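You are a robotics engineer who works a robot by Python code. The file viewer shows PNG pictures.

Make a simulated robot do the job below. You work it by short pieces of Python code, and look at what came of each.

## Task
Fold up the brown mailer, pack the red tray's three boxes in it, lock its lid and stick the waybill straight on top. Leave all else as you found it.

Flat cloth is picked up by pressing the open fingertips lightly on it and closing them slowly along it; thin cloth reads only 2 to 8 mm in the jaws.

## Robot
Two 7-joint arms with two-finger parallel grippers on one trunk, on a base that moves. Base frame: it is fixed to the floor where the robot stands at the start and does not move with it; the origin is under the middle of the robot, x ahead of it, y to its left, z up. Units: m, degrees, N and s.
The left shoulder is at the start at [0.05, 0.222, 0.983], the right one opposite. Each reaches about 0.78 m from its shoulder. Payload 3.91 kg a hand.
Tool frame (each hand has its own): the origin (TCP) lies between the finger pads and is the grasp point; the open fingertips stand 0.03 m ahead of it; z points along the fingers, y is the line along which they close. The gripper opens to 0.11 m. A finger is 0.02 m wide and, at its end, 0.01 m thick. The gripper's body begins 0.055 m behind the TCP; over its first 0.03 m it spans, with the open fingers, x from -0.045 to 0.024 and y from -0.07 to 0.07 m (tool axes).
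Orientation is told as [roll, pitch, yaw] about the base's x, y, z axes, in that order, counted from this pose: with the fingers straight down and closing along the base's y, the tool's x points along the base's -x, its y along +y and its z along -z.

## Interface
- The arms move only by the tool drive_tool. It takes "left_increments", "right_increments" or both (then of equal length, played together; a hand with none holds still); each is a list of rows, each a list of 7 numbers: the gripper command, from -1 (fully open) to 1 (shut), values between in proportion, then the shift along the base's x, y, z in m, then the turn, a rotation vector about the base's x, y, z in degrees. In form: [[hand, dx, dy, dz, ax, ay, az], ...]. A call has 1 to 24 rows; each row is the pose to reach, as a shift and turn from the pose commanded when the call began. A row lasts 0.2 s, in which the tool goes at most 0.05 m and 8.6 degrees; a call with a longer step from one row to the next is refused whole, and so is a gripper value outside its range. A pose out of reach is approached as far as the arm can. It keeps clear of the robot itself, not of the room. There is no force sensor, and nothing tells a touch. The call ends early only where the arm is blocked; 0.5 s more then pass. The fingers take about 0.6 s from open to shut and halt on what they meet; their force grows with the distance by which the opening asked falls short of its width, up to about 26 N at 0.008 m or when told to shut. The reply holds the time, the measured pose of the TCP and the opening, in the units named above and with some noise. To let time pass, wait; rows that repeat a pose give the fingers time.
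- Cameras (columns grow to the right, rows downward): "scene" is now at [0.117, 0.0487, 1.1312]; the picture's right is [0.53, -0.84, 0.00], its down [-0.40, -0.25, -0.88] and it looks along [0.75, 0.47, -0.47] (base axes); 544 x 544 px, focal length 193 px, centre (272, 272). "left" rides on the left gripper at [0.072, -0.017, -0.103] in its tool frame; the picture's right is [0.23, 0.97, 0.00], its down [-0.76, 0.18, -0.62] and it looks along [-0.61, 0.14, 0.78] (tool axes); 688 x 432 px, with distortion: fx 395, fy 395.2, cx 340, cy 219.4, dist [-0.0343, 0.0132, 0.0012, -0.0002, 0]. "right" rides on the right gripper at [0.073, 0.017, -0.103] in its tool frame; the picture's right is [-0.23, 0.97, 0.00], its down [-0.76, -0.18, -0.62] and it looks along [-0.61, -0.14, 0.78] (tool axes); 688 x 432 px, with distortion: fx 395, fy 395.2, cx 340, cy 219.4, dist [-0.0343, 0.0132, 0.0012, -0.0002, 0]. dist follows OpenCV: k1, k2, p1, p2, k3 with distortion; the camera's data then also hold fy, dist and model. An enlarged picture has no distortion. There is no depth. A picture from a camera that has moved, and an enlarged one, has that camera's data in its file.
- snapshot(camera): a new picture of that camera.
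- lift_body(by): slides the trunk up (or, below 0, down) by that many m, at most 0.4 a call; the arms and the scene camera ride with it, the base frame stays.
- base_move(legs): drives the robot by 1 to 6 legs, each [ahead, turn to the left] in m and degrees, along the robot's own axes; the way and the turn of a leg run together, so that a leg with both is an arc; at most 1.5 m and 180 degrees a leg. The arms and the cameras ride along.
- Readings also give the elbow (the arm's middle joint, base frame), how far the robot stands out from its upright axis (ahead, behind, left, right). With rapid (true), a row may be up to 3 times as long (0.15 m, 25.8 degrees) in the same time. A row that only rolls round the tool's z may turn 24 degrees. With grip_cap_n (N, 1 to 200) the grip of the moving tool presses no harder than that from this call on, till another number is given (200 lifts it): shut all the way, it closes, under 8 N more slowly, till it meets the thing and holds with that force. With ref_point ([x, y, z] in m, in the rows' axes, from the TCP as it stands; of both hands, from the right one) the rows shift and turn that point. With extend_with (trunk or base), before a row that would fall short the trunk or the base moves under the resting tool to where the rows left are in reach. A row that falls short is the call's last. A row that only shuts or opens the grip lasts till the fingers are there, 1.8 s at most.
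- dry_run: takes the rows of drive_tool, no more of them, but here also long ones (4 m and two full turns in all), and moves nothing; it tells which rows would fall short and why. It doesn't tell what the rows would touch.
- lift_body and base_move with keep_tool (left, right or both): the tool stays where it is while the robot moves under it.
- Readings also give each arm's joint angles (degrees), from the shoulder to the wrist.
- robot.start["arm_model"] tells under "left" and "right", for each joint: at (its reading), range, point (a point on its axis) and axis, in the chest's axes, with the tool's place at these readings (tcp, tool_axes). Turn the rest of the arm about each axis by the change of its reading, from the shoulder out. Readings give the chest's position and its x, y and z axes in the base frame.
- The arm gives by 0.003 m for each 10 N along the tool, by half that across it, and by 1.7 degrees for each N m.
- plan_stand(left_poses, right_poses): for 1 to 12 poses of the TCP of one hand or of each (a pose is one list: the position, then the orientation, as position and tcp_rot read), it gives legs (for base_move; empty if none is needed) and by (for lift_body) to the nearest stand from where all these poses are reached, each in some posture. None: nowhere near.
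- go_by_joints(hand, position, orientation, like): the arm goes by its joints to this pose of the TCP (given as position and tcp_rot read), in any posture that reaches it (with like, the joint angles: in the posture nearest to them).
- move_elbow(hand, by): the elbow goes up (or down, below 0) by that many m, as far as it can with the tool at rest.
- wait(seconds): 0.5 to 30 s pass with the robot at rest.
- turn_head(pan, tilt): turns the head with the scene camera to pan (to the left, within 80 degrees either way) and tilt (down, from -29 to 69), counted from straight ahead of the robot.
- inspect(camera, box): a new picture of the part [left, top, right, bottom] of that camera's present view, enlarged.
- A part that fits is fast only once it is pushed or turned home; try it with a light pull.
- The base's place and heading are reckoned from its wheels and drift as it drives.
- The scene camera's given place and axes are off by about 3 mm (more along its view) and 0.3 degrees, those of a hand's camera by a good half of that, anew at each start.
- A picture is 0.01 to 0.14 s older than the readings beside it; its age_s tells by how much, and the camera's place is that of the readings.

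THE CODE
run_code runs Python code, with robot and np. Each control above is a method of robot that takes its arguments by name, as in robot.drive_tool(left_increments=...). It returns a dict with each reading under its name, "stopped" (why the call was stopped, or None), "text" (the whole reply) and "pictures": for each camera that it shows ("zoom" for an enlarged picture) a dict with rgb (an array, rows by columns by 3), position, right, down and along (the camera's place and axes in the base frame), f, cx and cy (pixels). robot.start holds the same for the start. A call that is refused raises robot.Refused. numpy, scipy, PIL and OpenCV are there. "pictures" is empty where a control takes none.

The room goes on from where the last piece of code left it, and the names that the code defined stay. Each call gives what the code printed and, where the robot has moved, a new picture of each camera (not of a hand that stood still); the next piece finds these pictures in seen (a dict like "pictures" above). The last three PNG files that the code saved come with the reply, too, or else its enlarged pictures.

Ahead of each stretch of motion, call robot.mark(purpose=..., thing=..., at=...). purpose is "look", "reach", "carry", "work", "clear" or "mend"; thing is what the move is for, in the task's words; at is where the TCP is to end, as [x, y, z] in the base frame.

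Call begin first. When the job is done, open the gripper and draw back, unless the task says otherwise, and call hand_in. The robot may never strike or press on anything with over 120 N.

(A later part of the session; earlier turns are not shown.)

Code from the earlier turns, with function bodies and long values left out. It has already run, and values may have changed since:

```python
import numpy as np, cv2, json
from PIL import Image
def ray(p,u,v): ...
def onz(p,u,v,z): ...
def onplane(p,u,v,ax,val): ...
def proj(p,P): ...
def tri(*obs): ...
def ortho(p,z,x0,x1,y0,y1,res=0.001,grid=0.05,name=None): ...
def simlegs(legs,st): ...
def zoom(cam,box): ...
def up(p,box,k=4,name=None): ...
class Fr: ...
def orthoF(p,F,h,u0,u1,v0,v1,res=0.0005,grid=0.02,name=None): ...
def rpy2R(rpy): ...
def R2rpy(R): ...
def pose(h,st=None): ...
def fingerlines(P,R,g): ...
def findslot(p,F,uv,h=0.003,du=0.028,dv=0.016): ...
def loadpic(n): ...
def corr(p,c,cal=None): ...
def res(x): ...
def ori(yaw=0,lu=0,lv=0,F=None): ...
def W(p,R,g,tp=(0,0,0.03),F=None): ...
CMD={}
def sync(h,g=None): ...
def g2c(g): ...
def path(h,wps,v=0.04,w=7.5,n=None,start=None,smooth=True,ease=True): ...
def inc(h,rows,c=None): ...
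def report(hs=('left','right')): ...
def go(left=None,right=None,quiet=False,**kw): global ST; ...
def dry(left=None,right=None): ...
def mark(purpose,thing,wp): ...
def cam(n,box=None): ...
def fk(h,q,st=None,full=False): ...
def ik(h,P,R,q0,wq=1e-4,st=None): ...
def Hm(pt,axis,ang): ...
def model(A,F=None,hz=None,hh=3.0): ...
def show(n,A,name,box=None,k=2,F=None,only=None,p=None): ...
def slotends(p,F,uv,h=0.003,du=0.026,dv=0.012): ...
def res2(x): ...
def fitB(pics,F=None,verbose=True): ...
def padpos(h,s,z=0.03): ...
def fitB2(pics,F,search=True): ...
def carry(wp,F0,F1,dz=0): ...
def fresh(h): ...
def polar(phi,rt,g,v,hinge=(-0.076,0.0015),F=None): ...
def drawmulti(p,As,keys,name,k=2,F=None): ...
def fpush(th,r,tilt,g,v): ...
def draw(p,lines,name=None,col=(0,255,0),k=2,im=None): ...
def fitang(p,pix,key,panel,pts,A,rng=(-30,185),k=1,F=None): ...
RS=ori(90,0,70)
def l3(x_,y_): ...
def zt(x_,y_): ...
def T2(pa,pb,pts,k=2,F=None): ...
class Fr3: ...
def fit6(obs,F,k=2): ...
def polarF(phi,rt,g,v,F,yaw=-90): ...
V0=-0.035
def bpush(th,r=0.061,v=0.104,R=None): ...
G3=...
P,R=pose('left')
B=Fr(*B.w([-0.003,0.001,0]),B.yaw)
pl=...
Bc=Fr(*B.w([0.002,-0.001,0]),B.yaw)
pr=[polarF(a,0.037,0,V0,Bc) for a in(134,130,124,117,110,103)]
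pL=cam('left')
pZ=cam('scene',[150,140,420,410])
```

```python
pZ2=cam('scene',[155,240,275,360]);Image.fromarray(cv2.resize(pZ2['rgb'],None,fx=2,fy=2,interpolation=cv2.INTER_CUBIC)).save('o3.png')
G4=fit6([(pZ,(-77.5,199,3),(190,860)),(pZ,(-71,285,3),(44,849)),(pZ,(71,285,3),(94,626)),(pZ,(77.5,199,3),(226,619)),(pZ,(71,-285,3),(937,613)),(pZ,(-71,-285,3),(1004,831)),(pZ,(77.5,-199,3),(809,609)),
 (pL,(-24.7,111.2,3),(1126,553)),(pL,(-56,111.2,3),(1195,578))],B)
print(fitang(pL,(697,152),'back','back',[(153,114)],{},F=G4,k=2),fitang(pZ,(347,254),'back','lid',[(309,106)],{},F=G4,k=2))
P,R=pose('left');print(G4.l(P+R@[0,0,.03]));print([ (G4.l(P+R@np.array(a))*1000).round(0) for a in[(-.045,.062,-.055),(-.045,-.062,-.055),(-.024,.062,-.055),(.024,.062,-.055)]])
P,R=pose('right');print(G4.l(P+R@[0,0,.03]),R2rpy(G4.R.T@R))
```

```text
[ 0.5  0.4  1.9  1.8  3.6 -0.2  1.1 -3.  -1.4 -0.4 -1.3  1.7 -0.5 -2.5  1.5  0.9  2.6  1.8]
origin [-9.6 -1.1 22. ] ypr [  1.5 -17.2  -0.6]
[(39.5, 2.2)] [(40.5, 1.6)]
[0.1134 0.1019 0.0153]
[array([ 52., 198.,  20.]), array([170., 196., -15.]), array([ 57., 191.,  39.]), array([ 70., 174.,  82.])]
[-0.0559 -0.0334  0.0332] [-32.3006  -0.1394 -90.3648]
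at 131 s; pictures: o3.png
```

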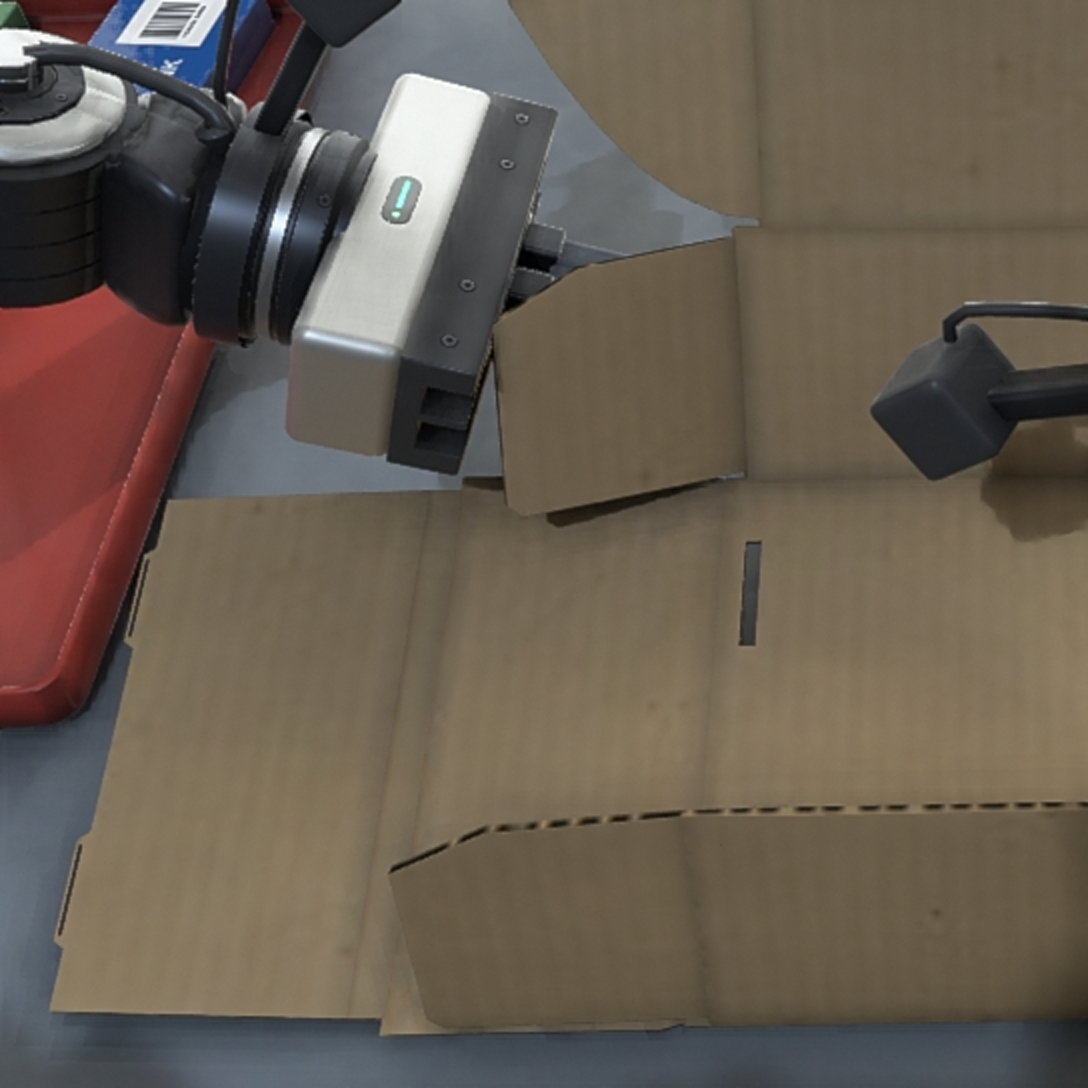

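```python
pl=[W([0.094,0.102,0.062],RS,0),W([0.108,0.104,0.056],RS,0),W([0.122,0.105,0.047],RS,0),W([0.134,0.105,0.037],RS,0),W([0.143,0.104,0.027],RS,0),W([0.145,0.103,0.023],RS,0)]
pr=[polarF(a,0.037,0,V0,Bc) for a in(106,112,119,126,132,137)]
mark('mend','back wall',pl[-1])
go(pl,pr)
pL=cam('left');pR=cam('right');pZ=cam('scene',[160,170,410,420])
_=show('scene',{'front':135,'back':30,'beL':10},'o1.png',p=pZ);_=show('left',{'front':135,'back':30,'beL':10},'o2.png',p=pL)
```

```text
left tip(box mm) [146.1 103.8  22.9] err(box mm) [ 1.1  0.8 -0.2] rot err [-0.1 -0.2 -0.1] gap 0.0001 q [56.4, 26.6, -69.3, 43.6, -39.2, 70.4, -103.3]
right tip(box mm) [-46.7 -33.7  29.1] err(box mm) [0.1 1.8 2.5] rot err [ 0.8 -0.3 -0.5] gap 0.0024 q [79.5, 12.7, -106.1, 65.0, -54.4, 97.9, -40.0]
at 132 s; pictures: scene, right, left, o1.png, o2.png
```

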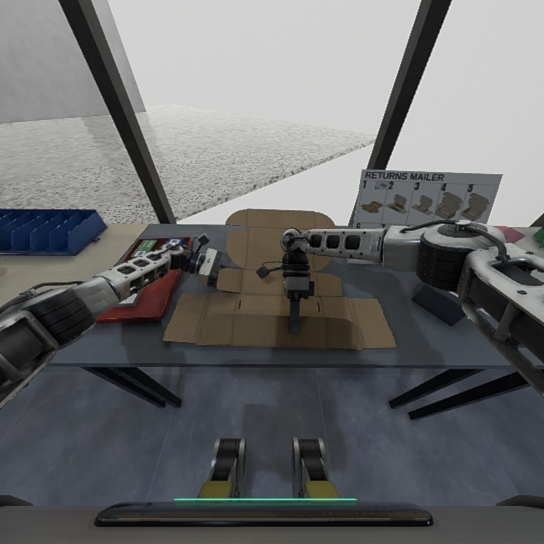

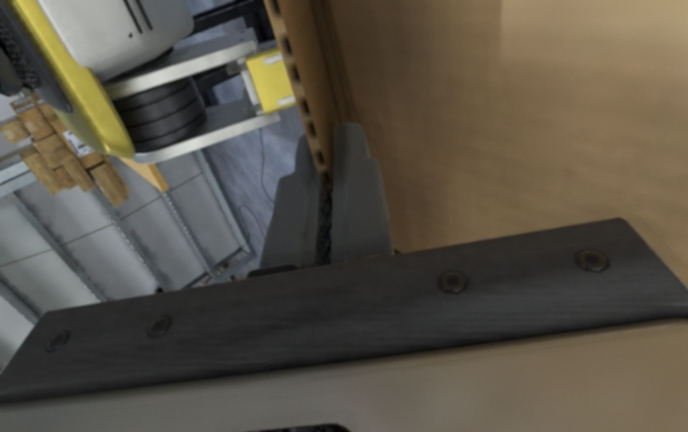

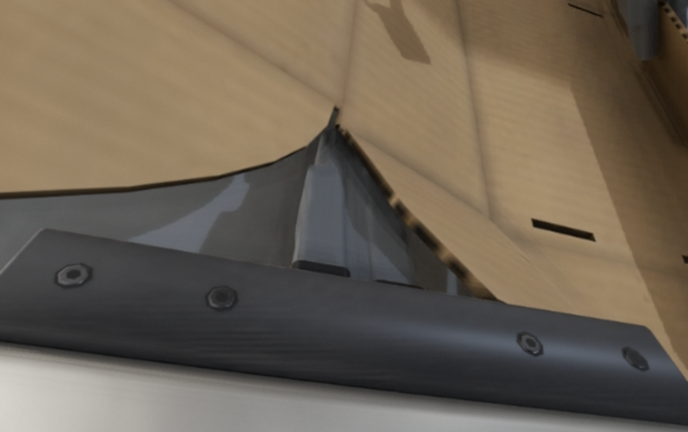

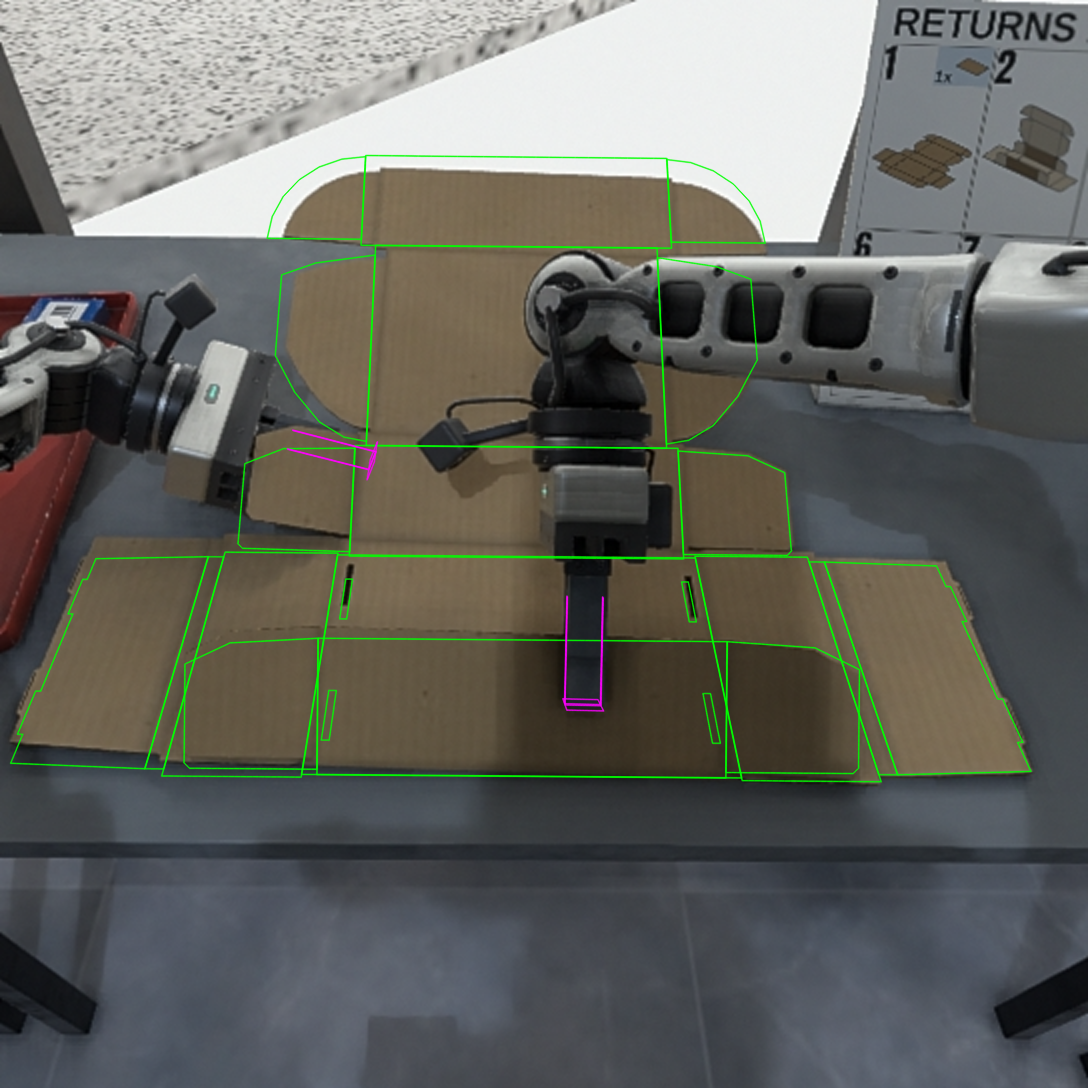

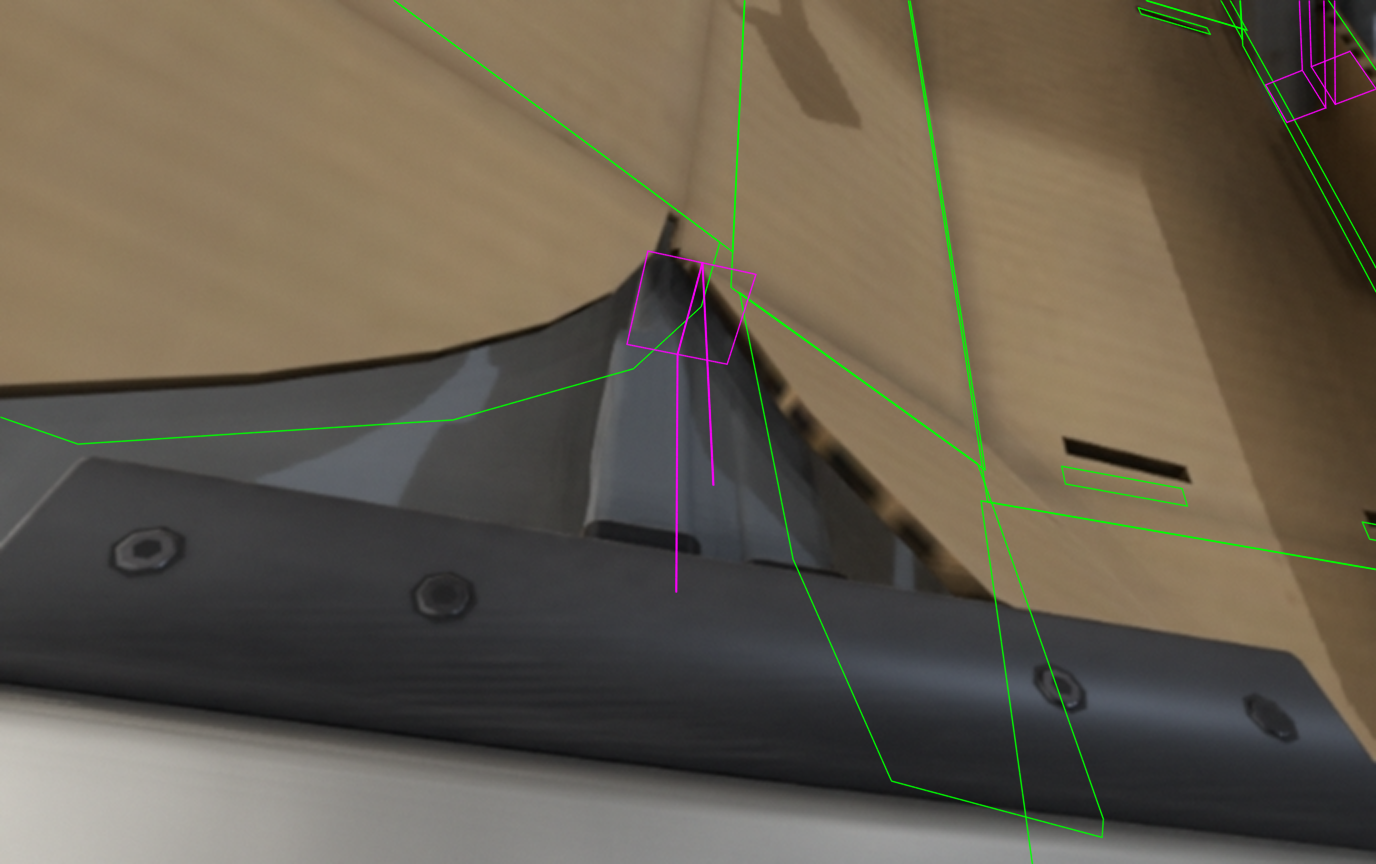

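```python
G5=fit6([(pZ,(56,111.2,3),(350,565)),(pZ,(24.7,111.2,3),(345,606)),(pZ,(56,-111.2,3),(688,576)),(pZ,(24.7,-111.2,3),(694,618)),(pZ,(-71,285,3),(11,741)),(pZ,(71,285,3),(96,537)),(pZ,(71,-285,3),(947,562)),
 (pL,(56,111.2,3),(1064,444)),(pL,(24.7,111.2,3),(1188,474))],B)
ba=fitang(pL,(680,250),'back','back',[(153,114)],{},F=G5,k=2);print(ba,fitang(pZ,(380,168),'back','flap',[(387,117)],{},F=G5,k=2))
print(fitang(pL,(790,398),'beL','beL',[(149,163)],{'back':ba[0][0]},F=G5,k=2))
P,R=pose('left');print(G5.l(P+R@[0,0,.03]))
pZ2=cam('scene',[175,235,255,315]);Image.fromarray(cv2.resize(pZ2['rgb'],None,fx=2,fy=2,interpolation=cv2.INTER_CUBIC)).save('o3.png')
```

```text
[ 0.4 -0.7 -1.  -0.6 -0.2 -0.9 -0.  -1.1  0.   1.   1.4  0.3 -0.3  1.5  0.4 -0.   0.3  0.2]
origin [2.4 0.5 6.3] ypr [-1.6 -2.7  0.1]
[(20.5, 0.6)] [(21.0, 1.9)]
[(31.0, 1.9)]
[0.1414 0.1072 0.0098]
at 132 s; pictures: o3.png
```

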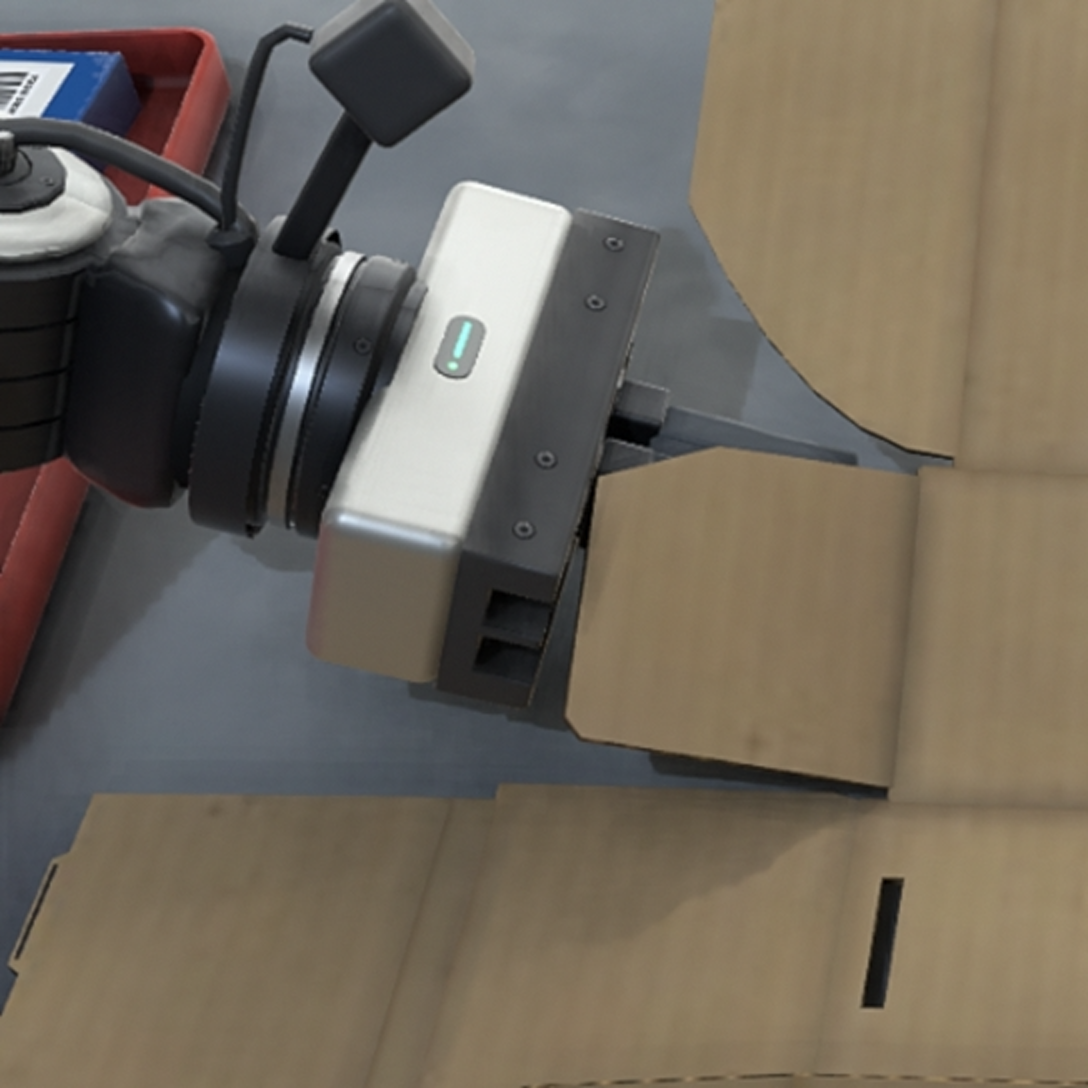

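```python
def bp(th,r,v=0.109,hinge=(0.077,0.005),R=None):
    t=np.radians(th);n=0.0015+0.010*(abs(np.cos(t))+abs(np.sin(t)))
    return W([hinge[0]+r*np.cos(t)+n*np.sin(t),v,hinge[1]+r*np.sin(t)-n*np.cos(t)],RS if R is None else R,0.0)
pl=[W([0.145,0.109,0.0235],RS,0)]+[bp(a,r_) for a,r_ in((33,0.069),(41,0.067),(49,0.065),(57,0.063),(64,0.061),(70,0.060))]
for w_ in pl: print((B.l(w_[0]+w_[1]@[0,0,.03])*1000).round(1))
mark('work','fold up the back wall',pl[-1])
go(pl,None)
pL=cam('left');pR=cam('right');pZ=cam('scene',[150,140,420,410])
_=show('scene',{'front':135,'back':70,'beL':20},'o1.png',p=pZ);_=show('left',{'front':135,'back':70,'beL':20},'o2.png',p=pL)
```

```text
[145.  109.   23.5]
[143.2 109.   29.7]
[137.8 109.   37.2]
[131.4 109.   43.8]
[124.2 109.   49.5]
[117.1 109.   53.3]
[111.  109.   56.5]
left tip(box mm) [113.  110.7  57.9] err(box mm) [1.8 1.7 1.4] rot err [-0.2 -0.2  0.4] gap 0.0001 q [55.3, 38.6, -70.7, 65.6, -38.2, 62.0, -95.9]
right tip(box mm) [-49.1 -33.1  29.1] err(box mm) [-2.1  3.1  2.2] rot err [0.4 0.3 0.9] gap 0.0024 q [79.3, 11.9, -106.5, 64.5, -54.5, 98.9, -40.5]
at 134 s; pictures: scene, left, o1.png, o2.png
```

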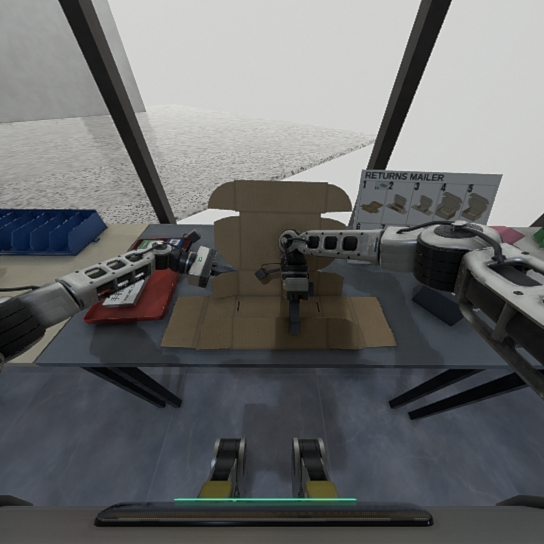

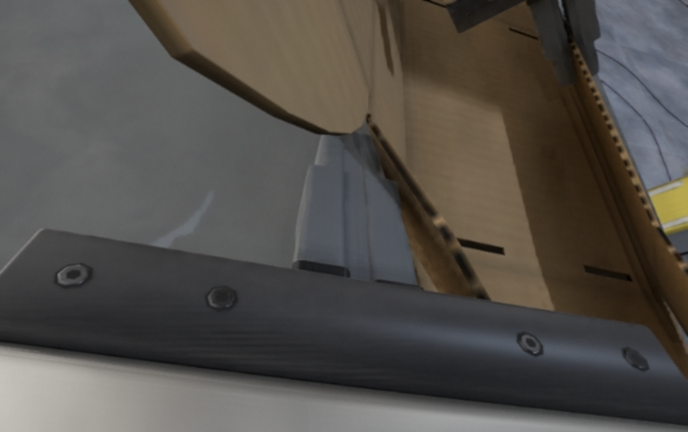

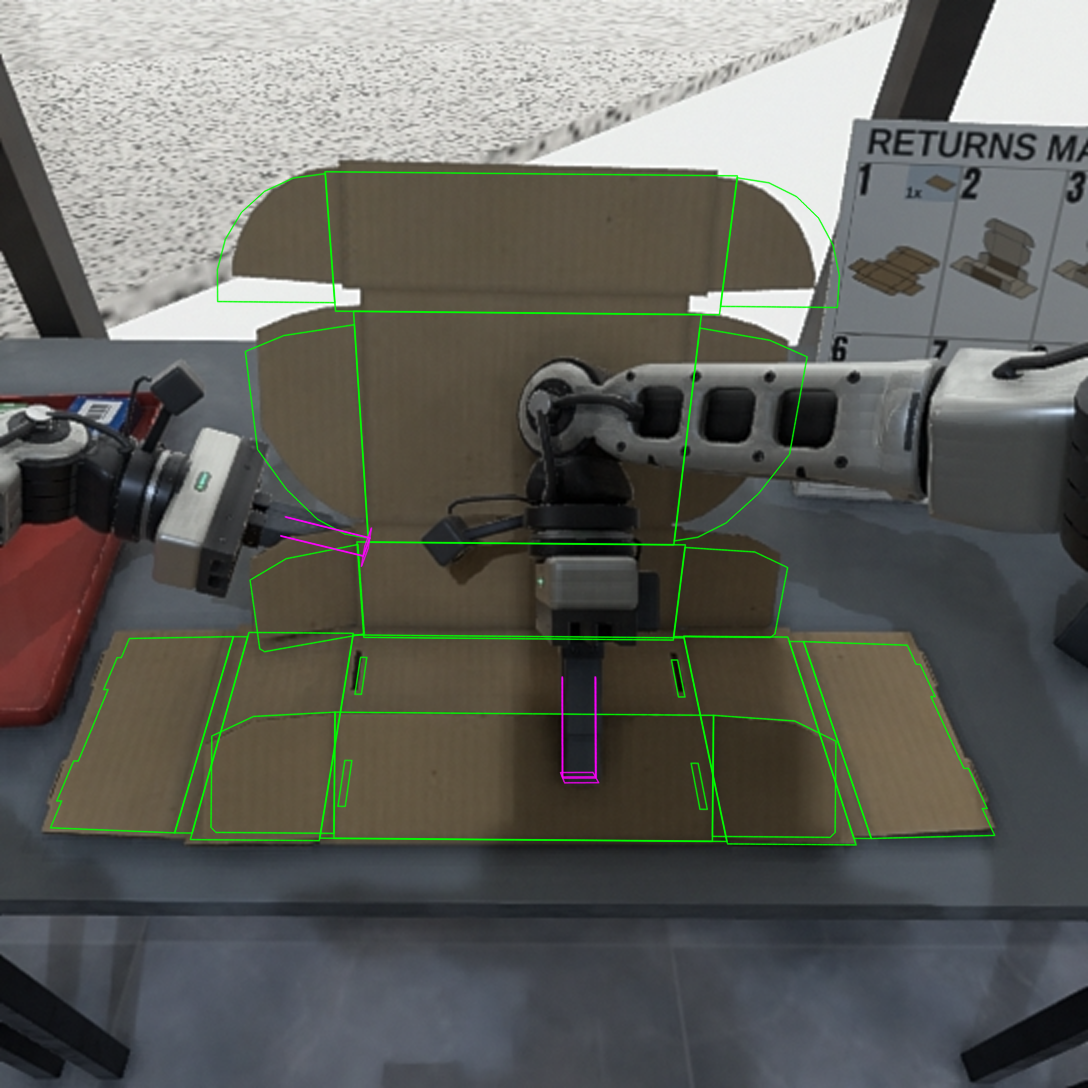

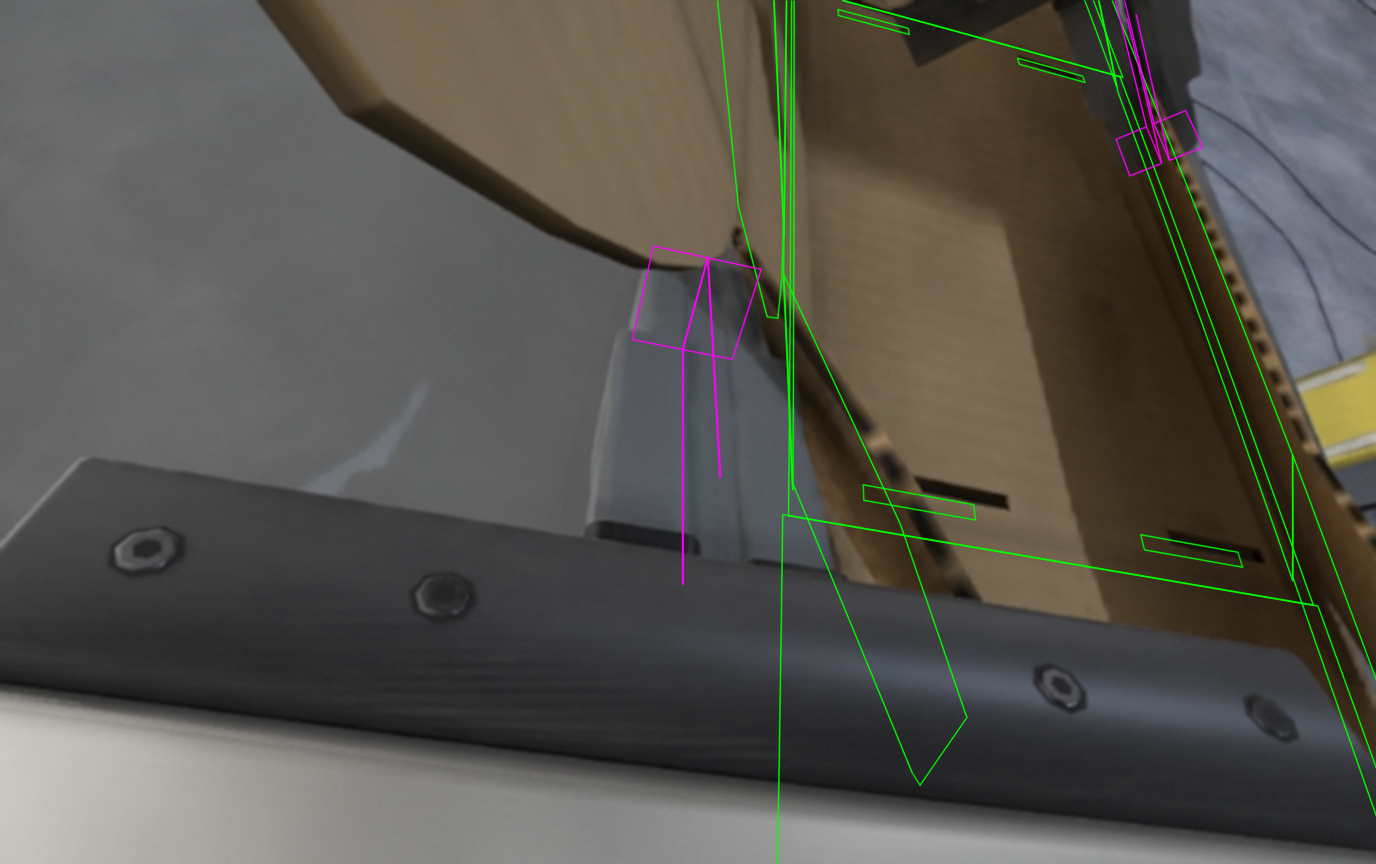

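```python
H=(0.075,0.003)
pl=[bp(a,r_,0.107,H) for a,r_ in((74,0.060),(80,0.059),(86,0.058),(92,0.057),(98,0.056),(104,0.055))]
pr=[polarF(a,0.037,0,V0,Bc) for a in(132,126,119,112,104,96)]
for w_ in pl: print((B.l(w_[0]+w_[1]@[0,0,.03])*1000).round(1))
mark('work','fold up the back wall',pl[-1])
go(pl,pr)
pL=cam('left');pR=cam('right');pZ=cam('scene',[130,130,430,430])
_=show('scene',{'front':96,'back':100,'beL':10},'o1.png',p=pZ);_=show('left',{'front':96,'back':100,'beL':10},'o2.png',p=pL)
```

```text
[104.9 107.   56.9]
[ 98.1 107.   58.8]
[ 91.2 107.   60. ]
[ 84.8 107.   60.4]
[ 79.9 107.   60.2]
[ 74.9 107.   59.7]
left tip(box mm) [ 76.8 108.9  62.6] err(box mm) [1.5 2.  2.9] rot err [-0.1 -0.4  0.6] gap 0.0001 q [52.1, 45.1, -70.6, 78.2, -38.9, 56.2, -93.7]
right tip(box mm) [-73.2 -36.3  39.4] err(box mm) [-2.3 -0.2  1.1] rot err [-0.1  1.3  0.7] gap 0.0024 q [95.5, 24.1, -113.3, 113.2, -85.8, 69.1, -4.4]
at 136 s; pictures: scene, right, left, o1.png, o2.png
```

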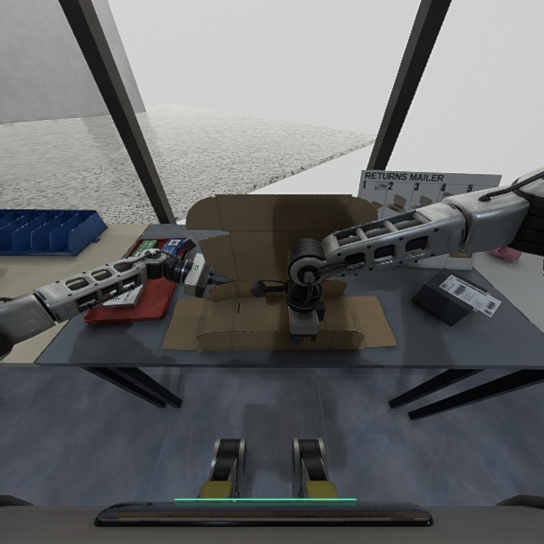

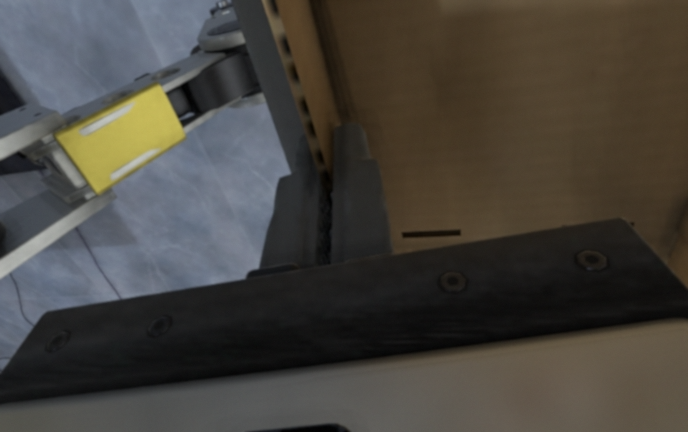

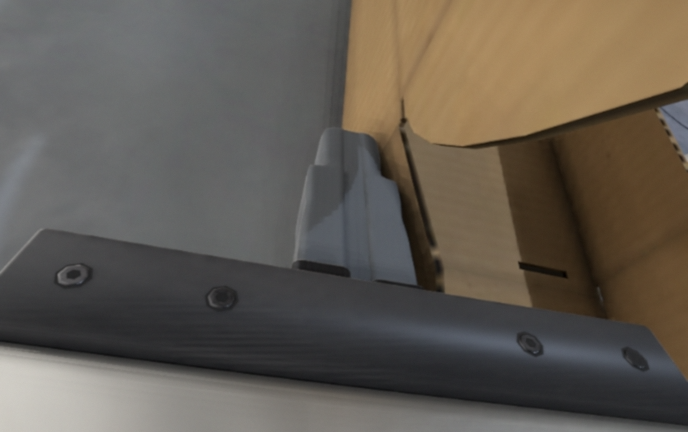

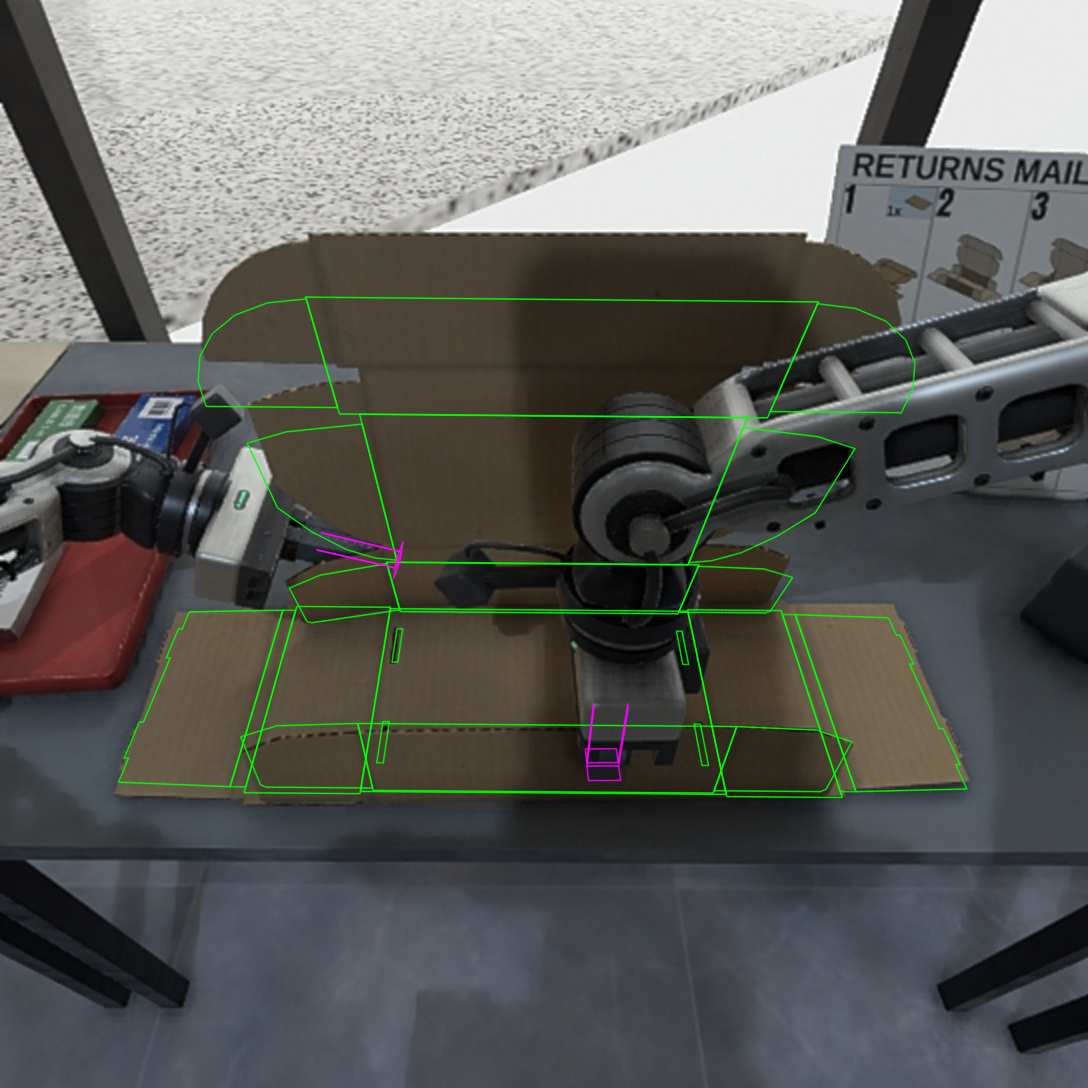

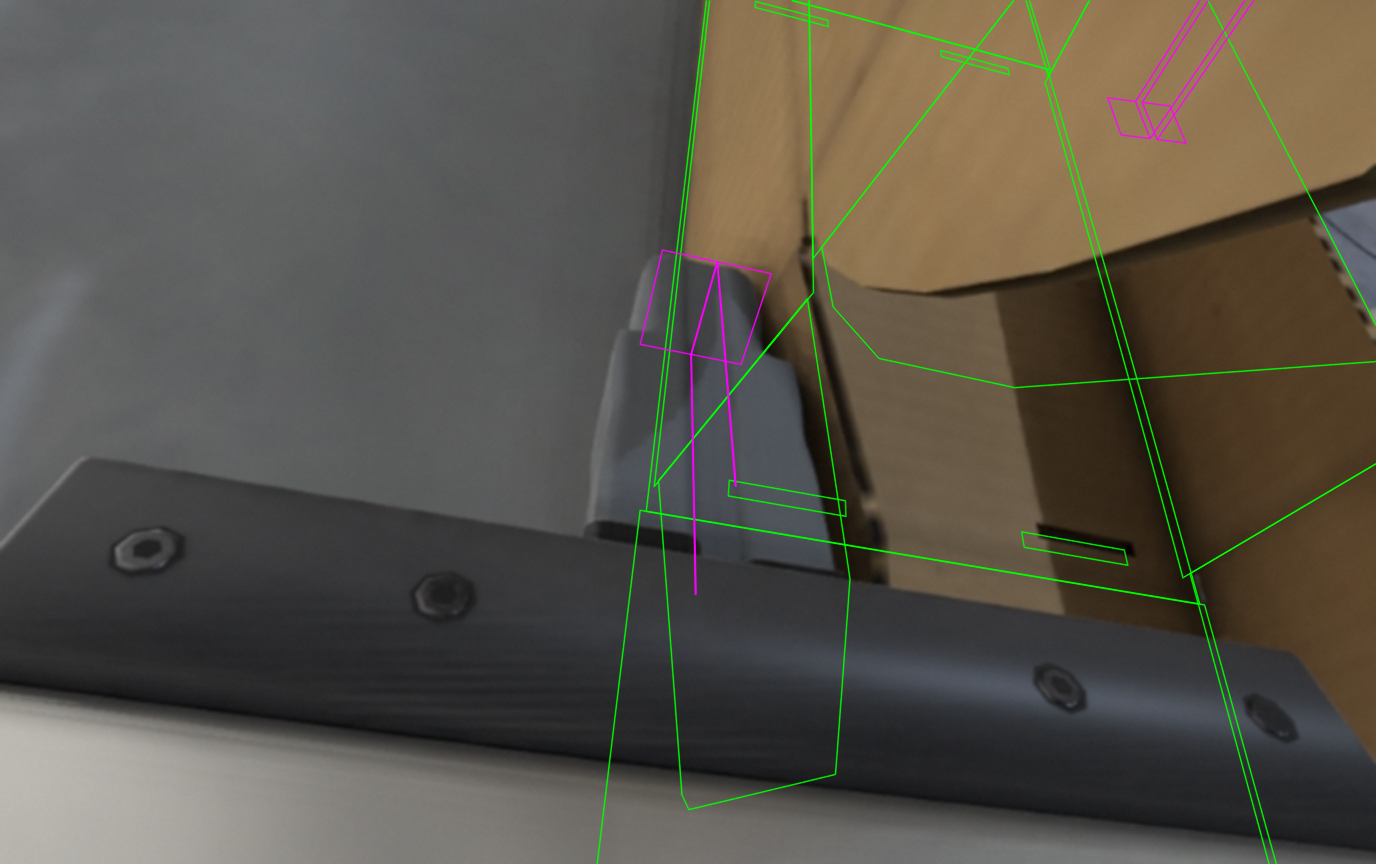

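```python
H=(0.0725,0.002)
pl=[bp(a,r_,0.107,H) for a,r_ in((106,0.057),(112,0.057),(118,0.057),(124,0.057),(130,0.057),(135,0.057))]
pr=[polarF(a,0.037,0,V0,Bc) for a in(89,82,75,68,62,57)]
for w_ in pl: print((B.l(w_[0]+w_[1]@[0,0,.03])*1000).round(1))
d_=dry(pl,pr)
if 'every row' in d_['text']:
    mark('work','crease the back wall past upright',pl[-1])
    go(pl,pr)
    pL=cam('left');pR=cam('right');pZ=cam('scene',[110,160,450,500])
    _=show('scene',{'front':57,'back':135,'beL':0},'o1.png',p=pZ);_=show('left',{'front':57,'back':135,'beL':0},'o2.png',p=pL)
```

```text
[ 70.1 107.   60.6]
[ 64.6 107.   60.3]
[ 59.  107.   59.4]
[ 53.4 107.   57.9]
[ 47.8 107.   55.7]
[ 43.3 107.   53.4]
every row is in reach
left tip(box mm) [ 47.7 109.2  57.2] err(box mm) [3.9 2.2 3.9] rot err [ 0.1 -0.6  0.9] gap 0.0001 q [48.9, 49.6, -70.5, 86.6, -39.6, 51.7, -93.3]
right tip(box mm) [-97.9 -35.7  33.2] err(box mm) [-3.4  0.7  0.9] rot err [-1.2  0.9  0.5] gap 0.0026 q [95.0, 9.2, -126.0, 138.5, -136.7, 87.8, 48.7]
at 137 s; pictures: scene, right, left, o1.png, o2.png
```

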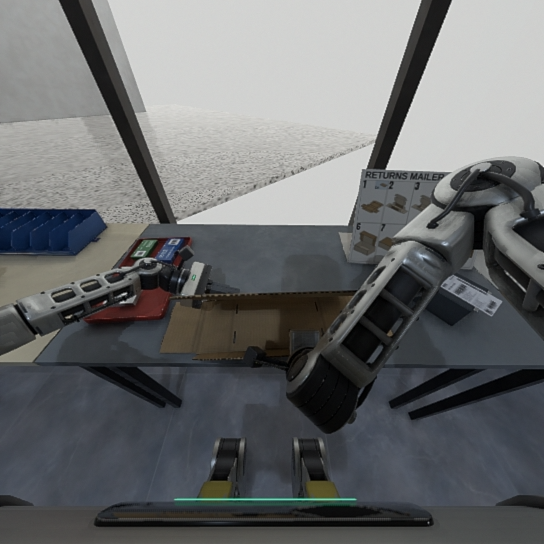

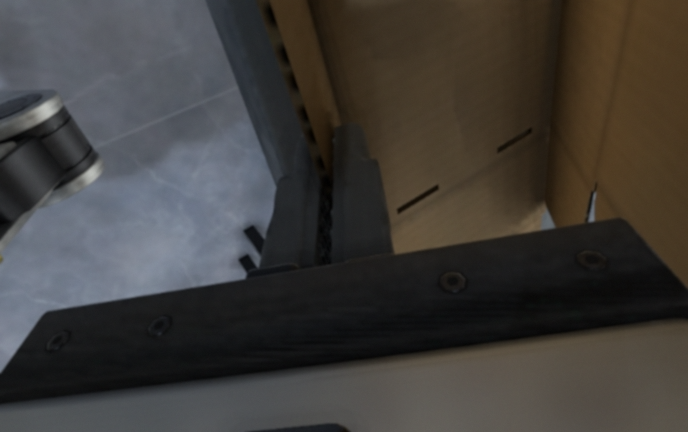

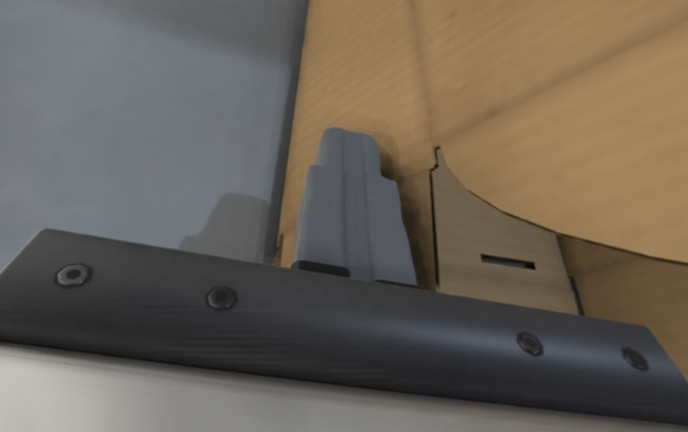

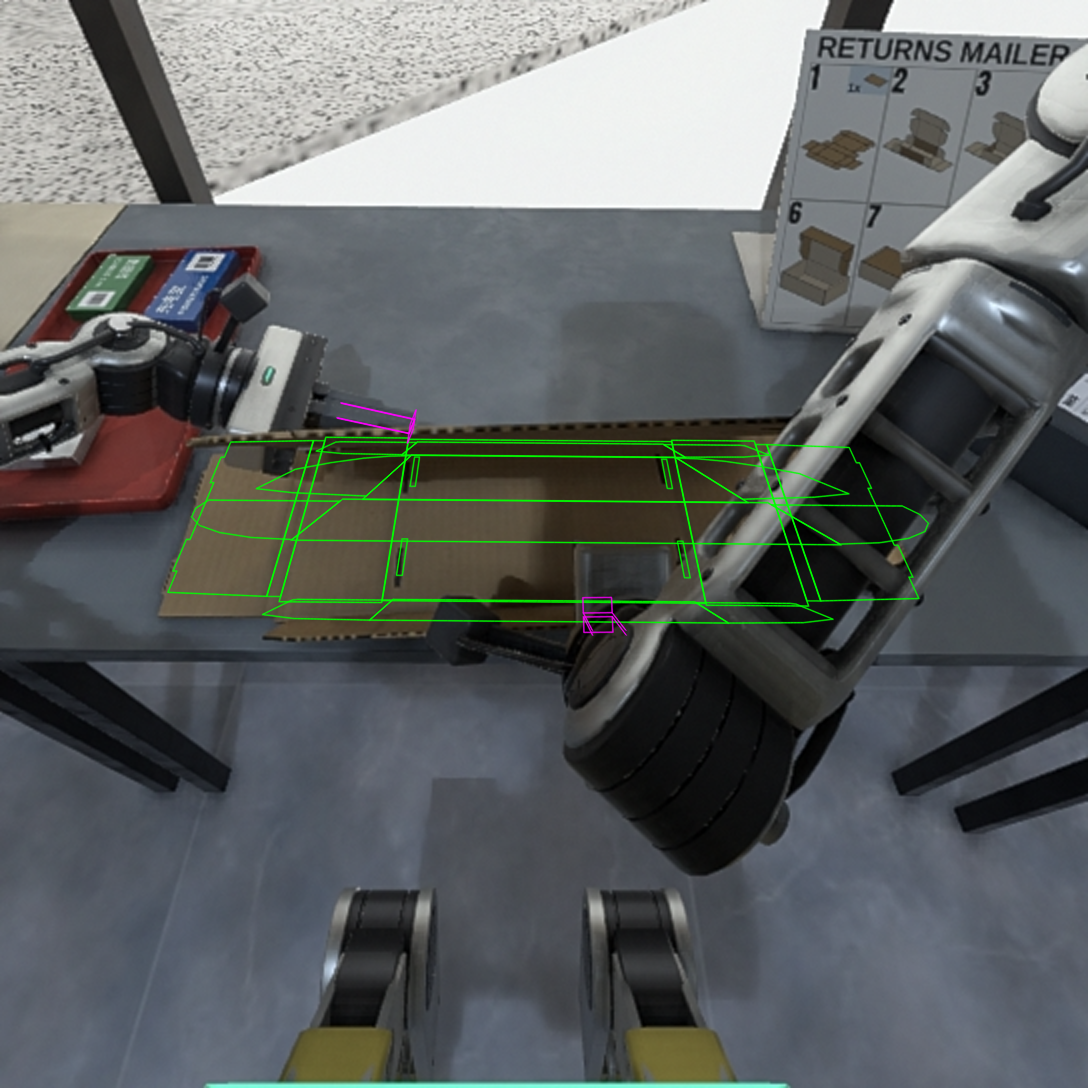

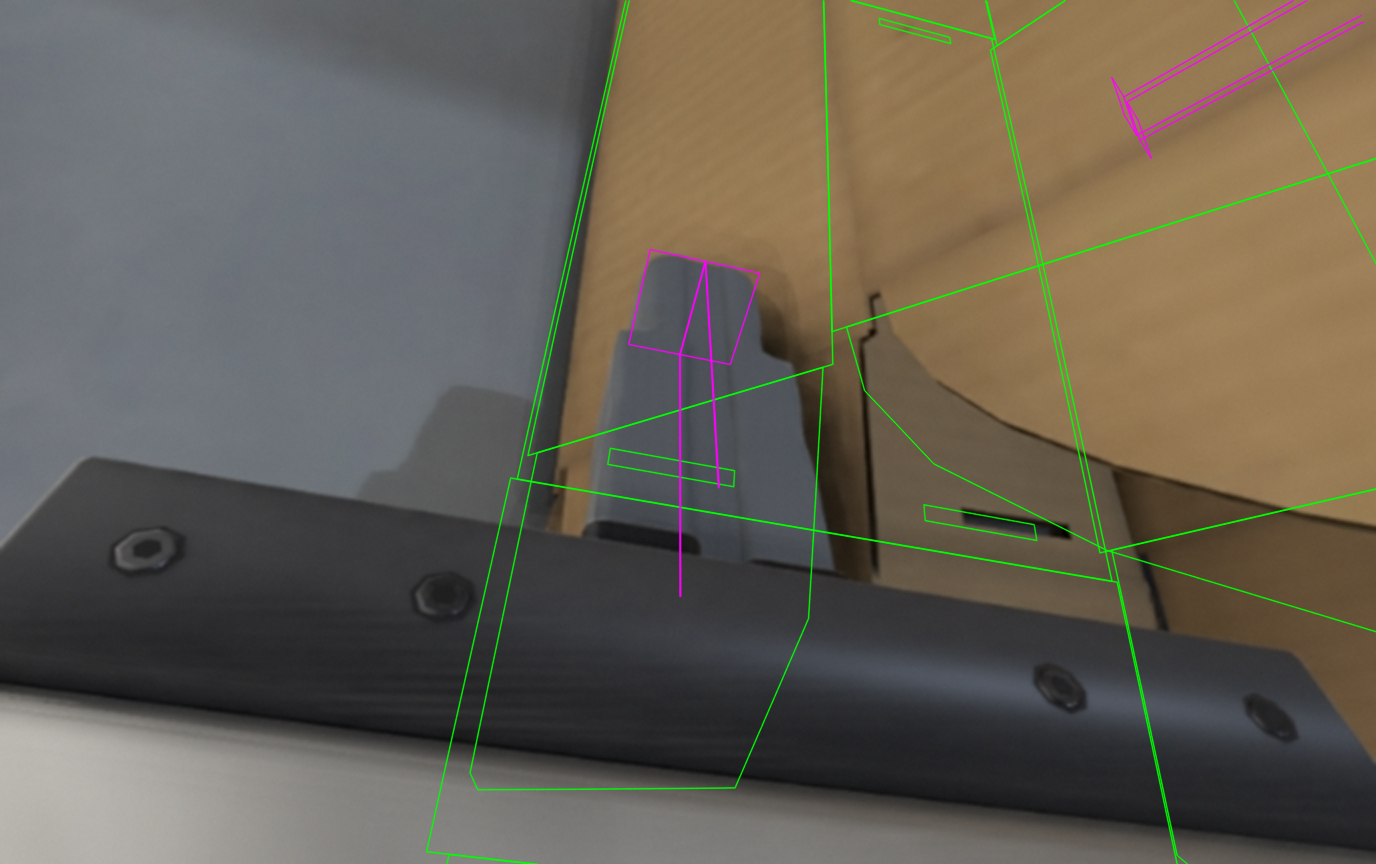

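```python
B6=fitB2([pL,pR],Fr(*B.w([-0.006,0,0]),B.yaw+2))
print(fitang(pZ,(500,431),'back','flap',[(387,117),(387,-117)],{},F=B6,k=2),fitang(pL,(862,340),'back','back',[(153,114)],{},F=B6,k=2))
c=CMD['left'];pl=[(c[0]+[0,0,-0.003],c[1],0),(c[0]+[0,0,-0.006],c[1],0)]
mark('work','crease the back wall past upright',pl[-1])
go(pl,None)
pL=cam('left');pR=cam('right');pZ=cam('scene',[110,160,450,500])
B6=fitB([pL,pR],B6,False)
_=show('scene',{'front':57,'back':133,'beL':0},'o1.png',p=pZ,F=B6,only=['flap','lockL']);_=show('right',{'front':57,'back':133,'beL':0},'o2.png',p=pR,F=B6)
```

```text
shift [2.5 2.1] -0.29 6
[-56.1 111.2] [-0.5 -0.5]
[-24.7 111.2] [-1.2 -1.2]
[ -56.1 -111.2] [-2.5  3. ]
[ -24.7 -111.2] [-1.6  1.9]
[  24.7 -111.2] [ 1.3 -1.4]
[  56.1 -111.2] [ 4.5 -2.6]
shift [-0.  -0.1] 0.02 6
[(125.5, 0.7)] [(125.5, 3.6)]
left tip(box mm) [ 44.8 107.6  50.1] err(box mm) [1.2 0.7 2.7] rot err [-0.2 -0.4  0.4] gap 0.0001 q [48.1, 49.1, -70.5, 85.9, -39.4, 52.1, -94.3]
right tip(box mm) [-97.2 -35.1  34.3] err(box mm) [-2.7  1.5  1.9] rot err [-1.4  0.6  0.2] gap 0.0022 q [94.8, 8.8, -125.9, 138.2, -136.5, 88.2, 48.9]
shift [ 3.3 -0.4] -0.8 5
at 138 s; pictures: scene, left, o1.png, o2.png
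```

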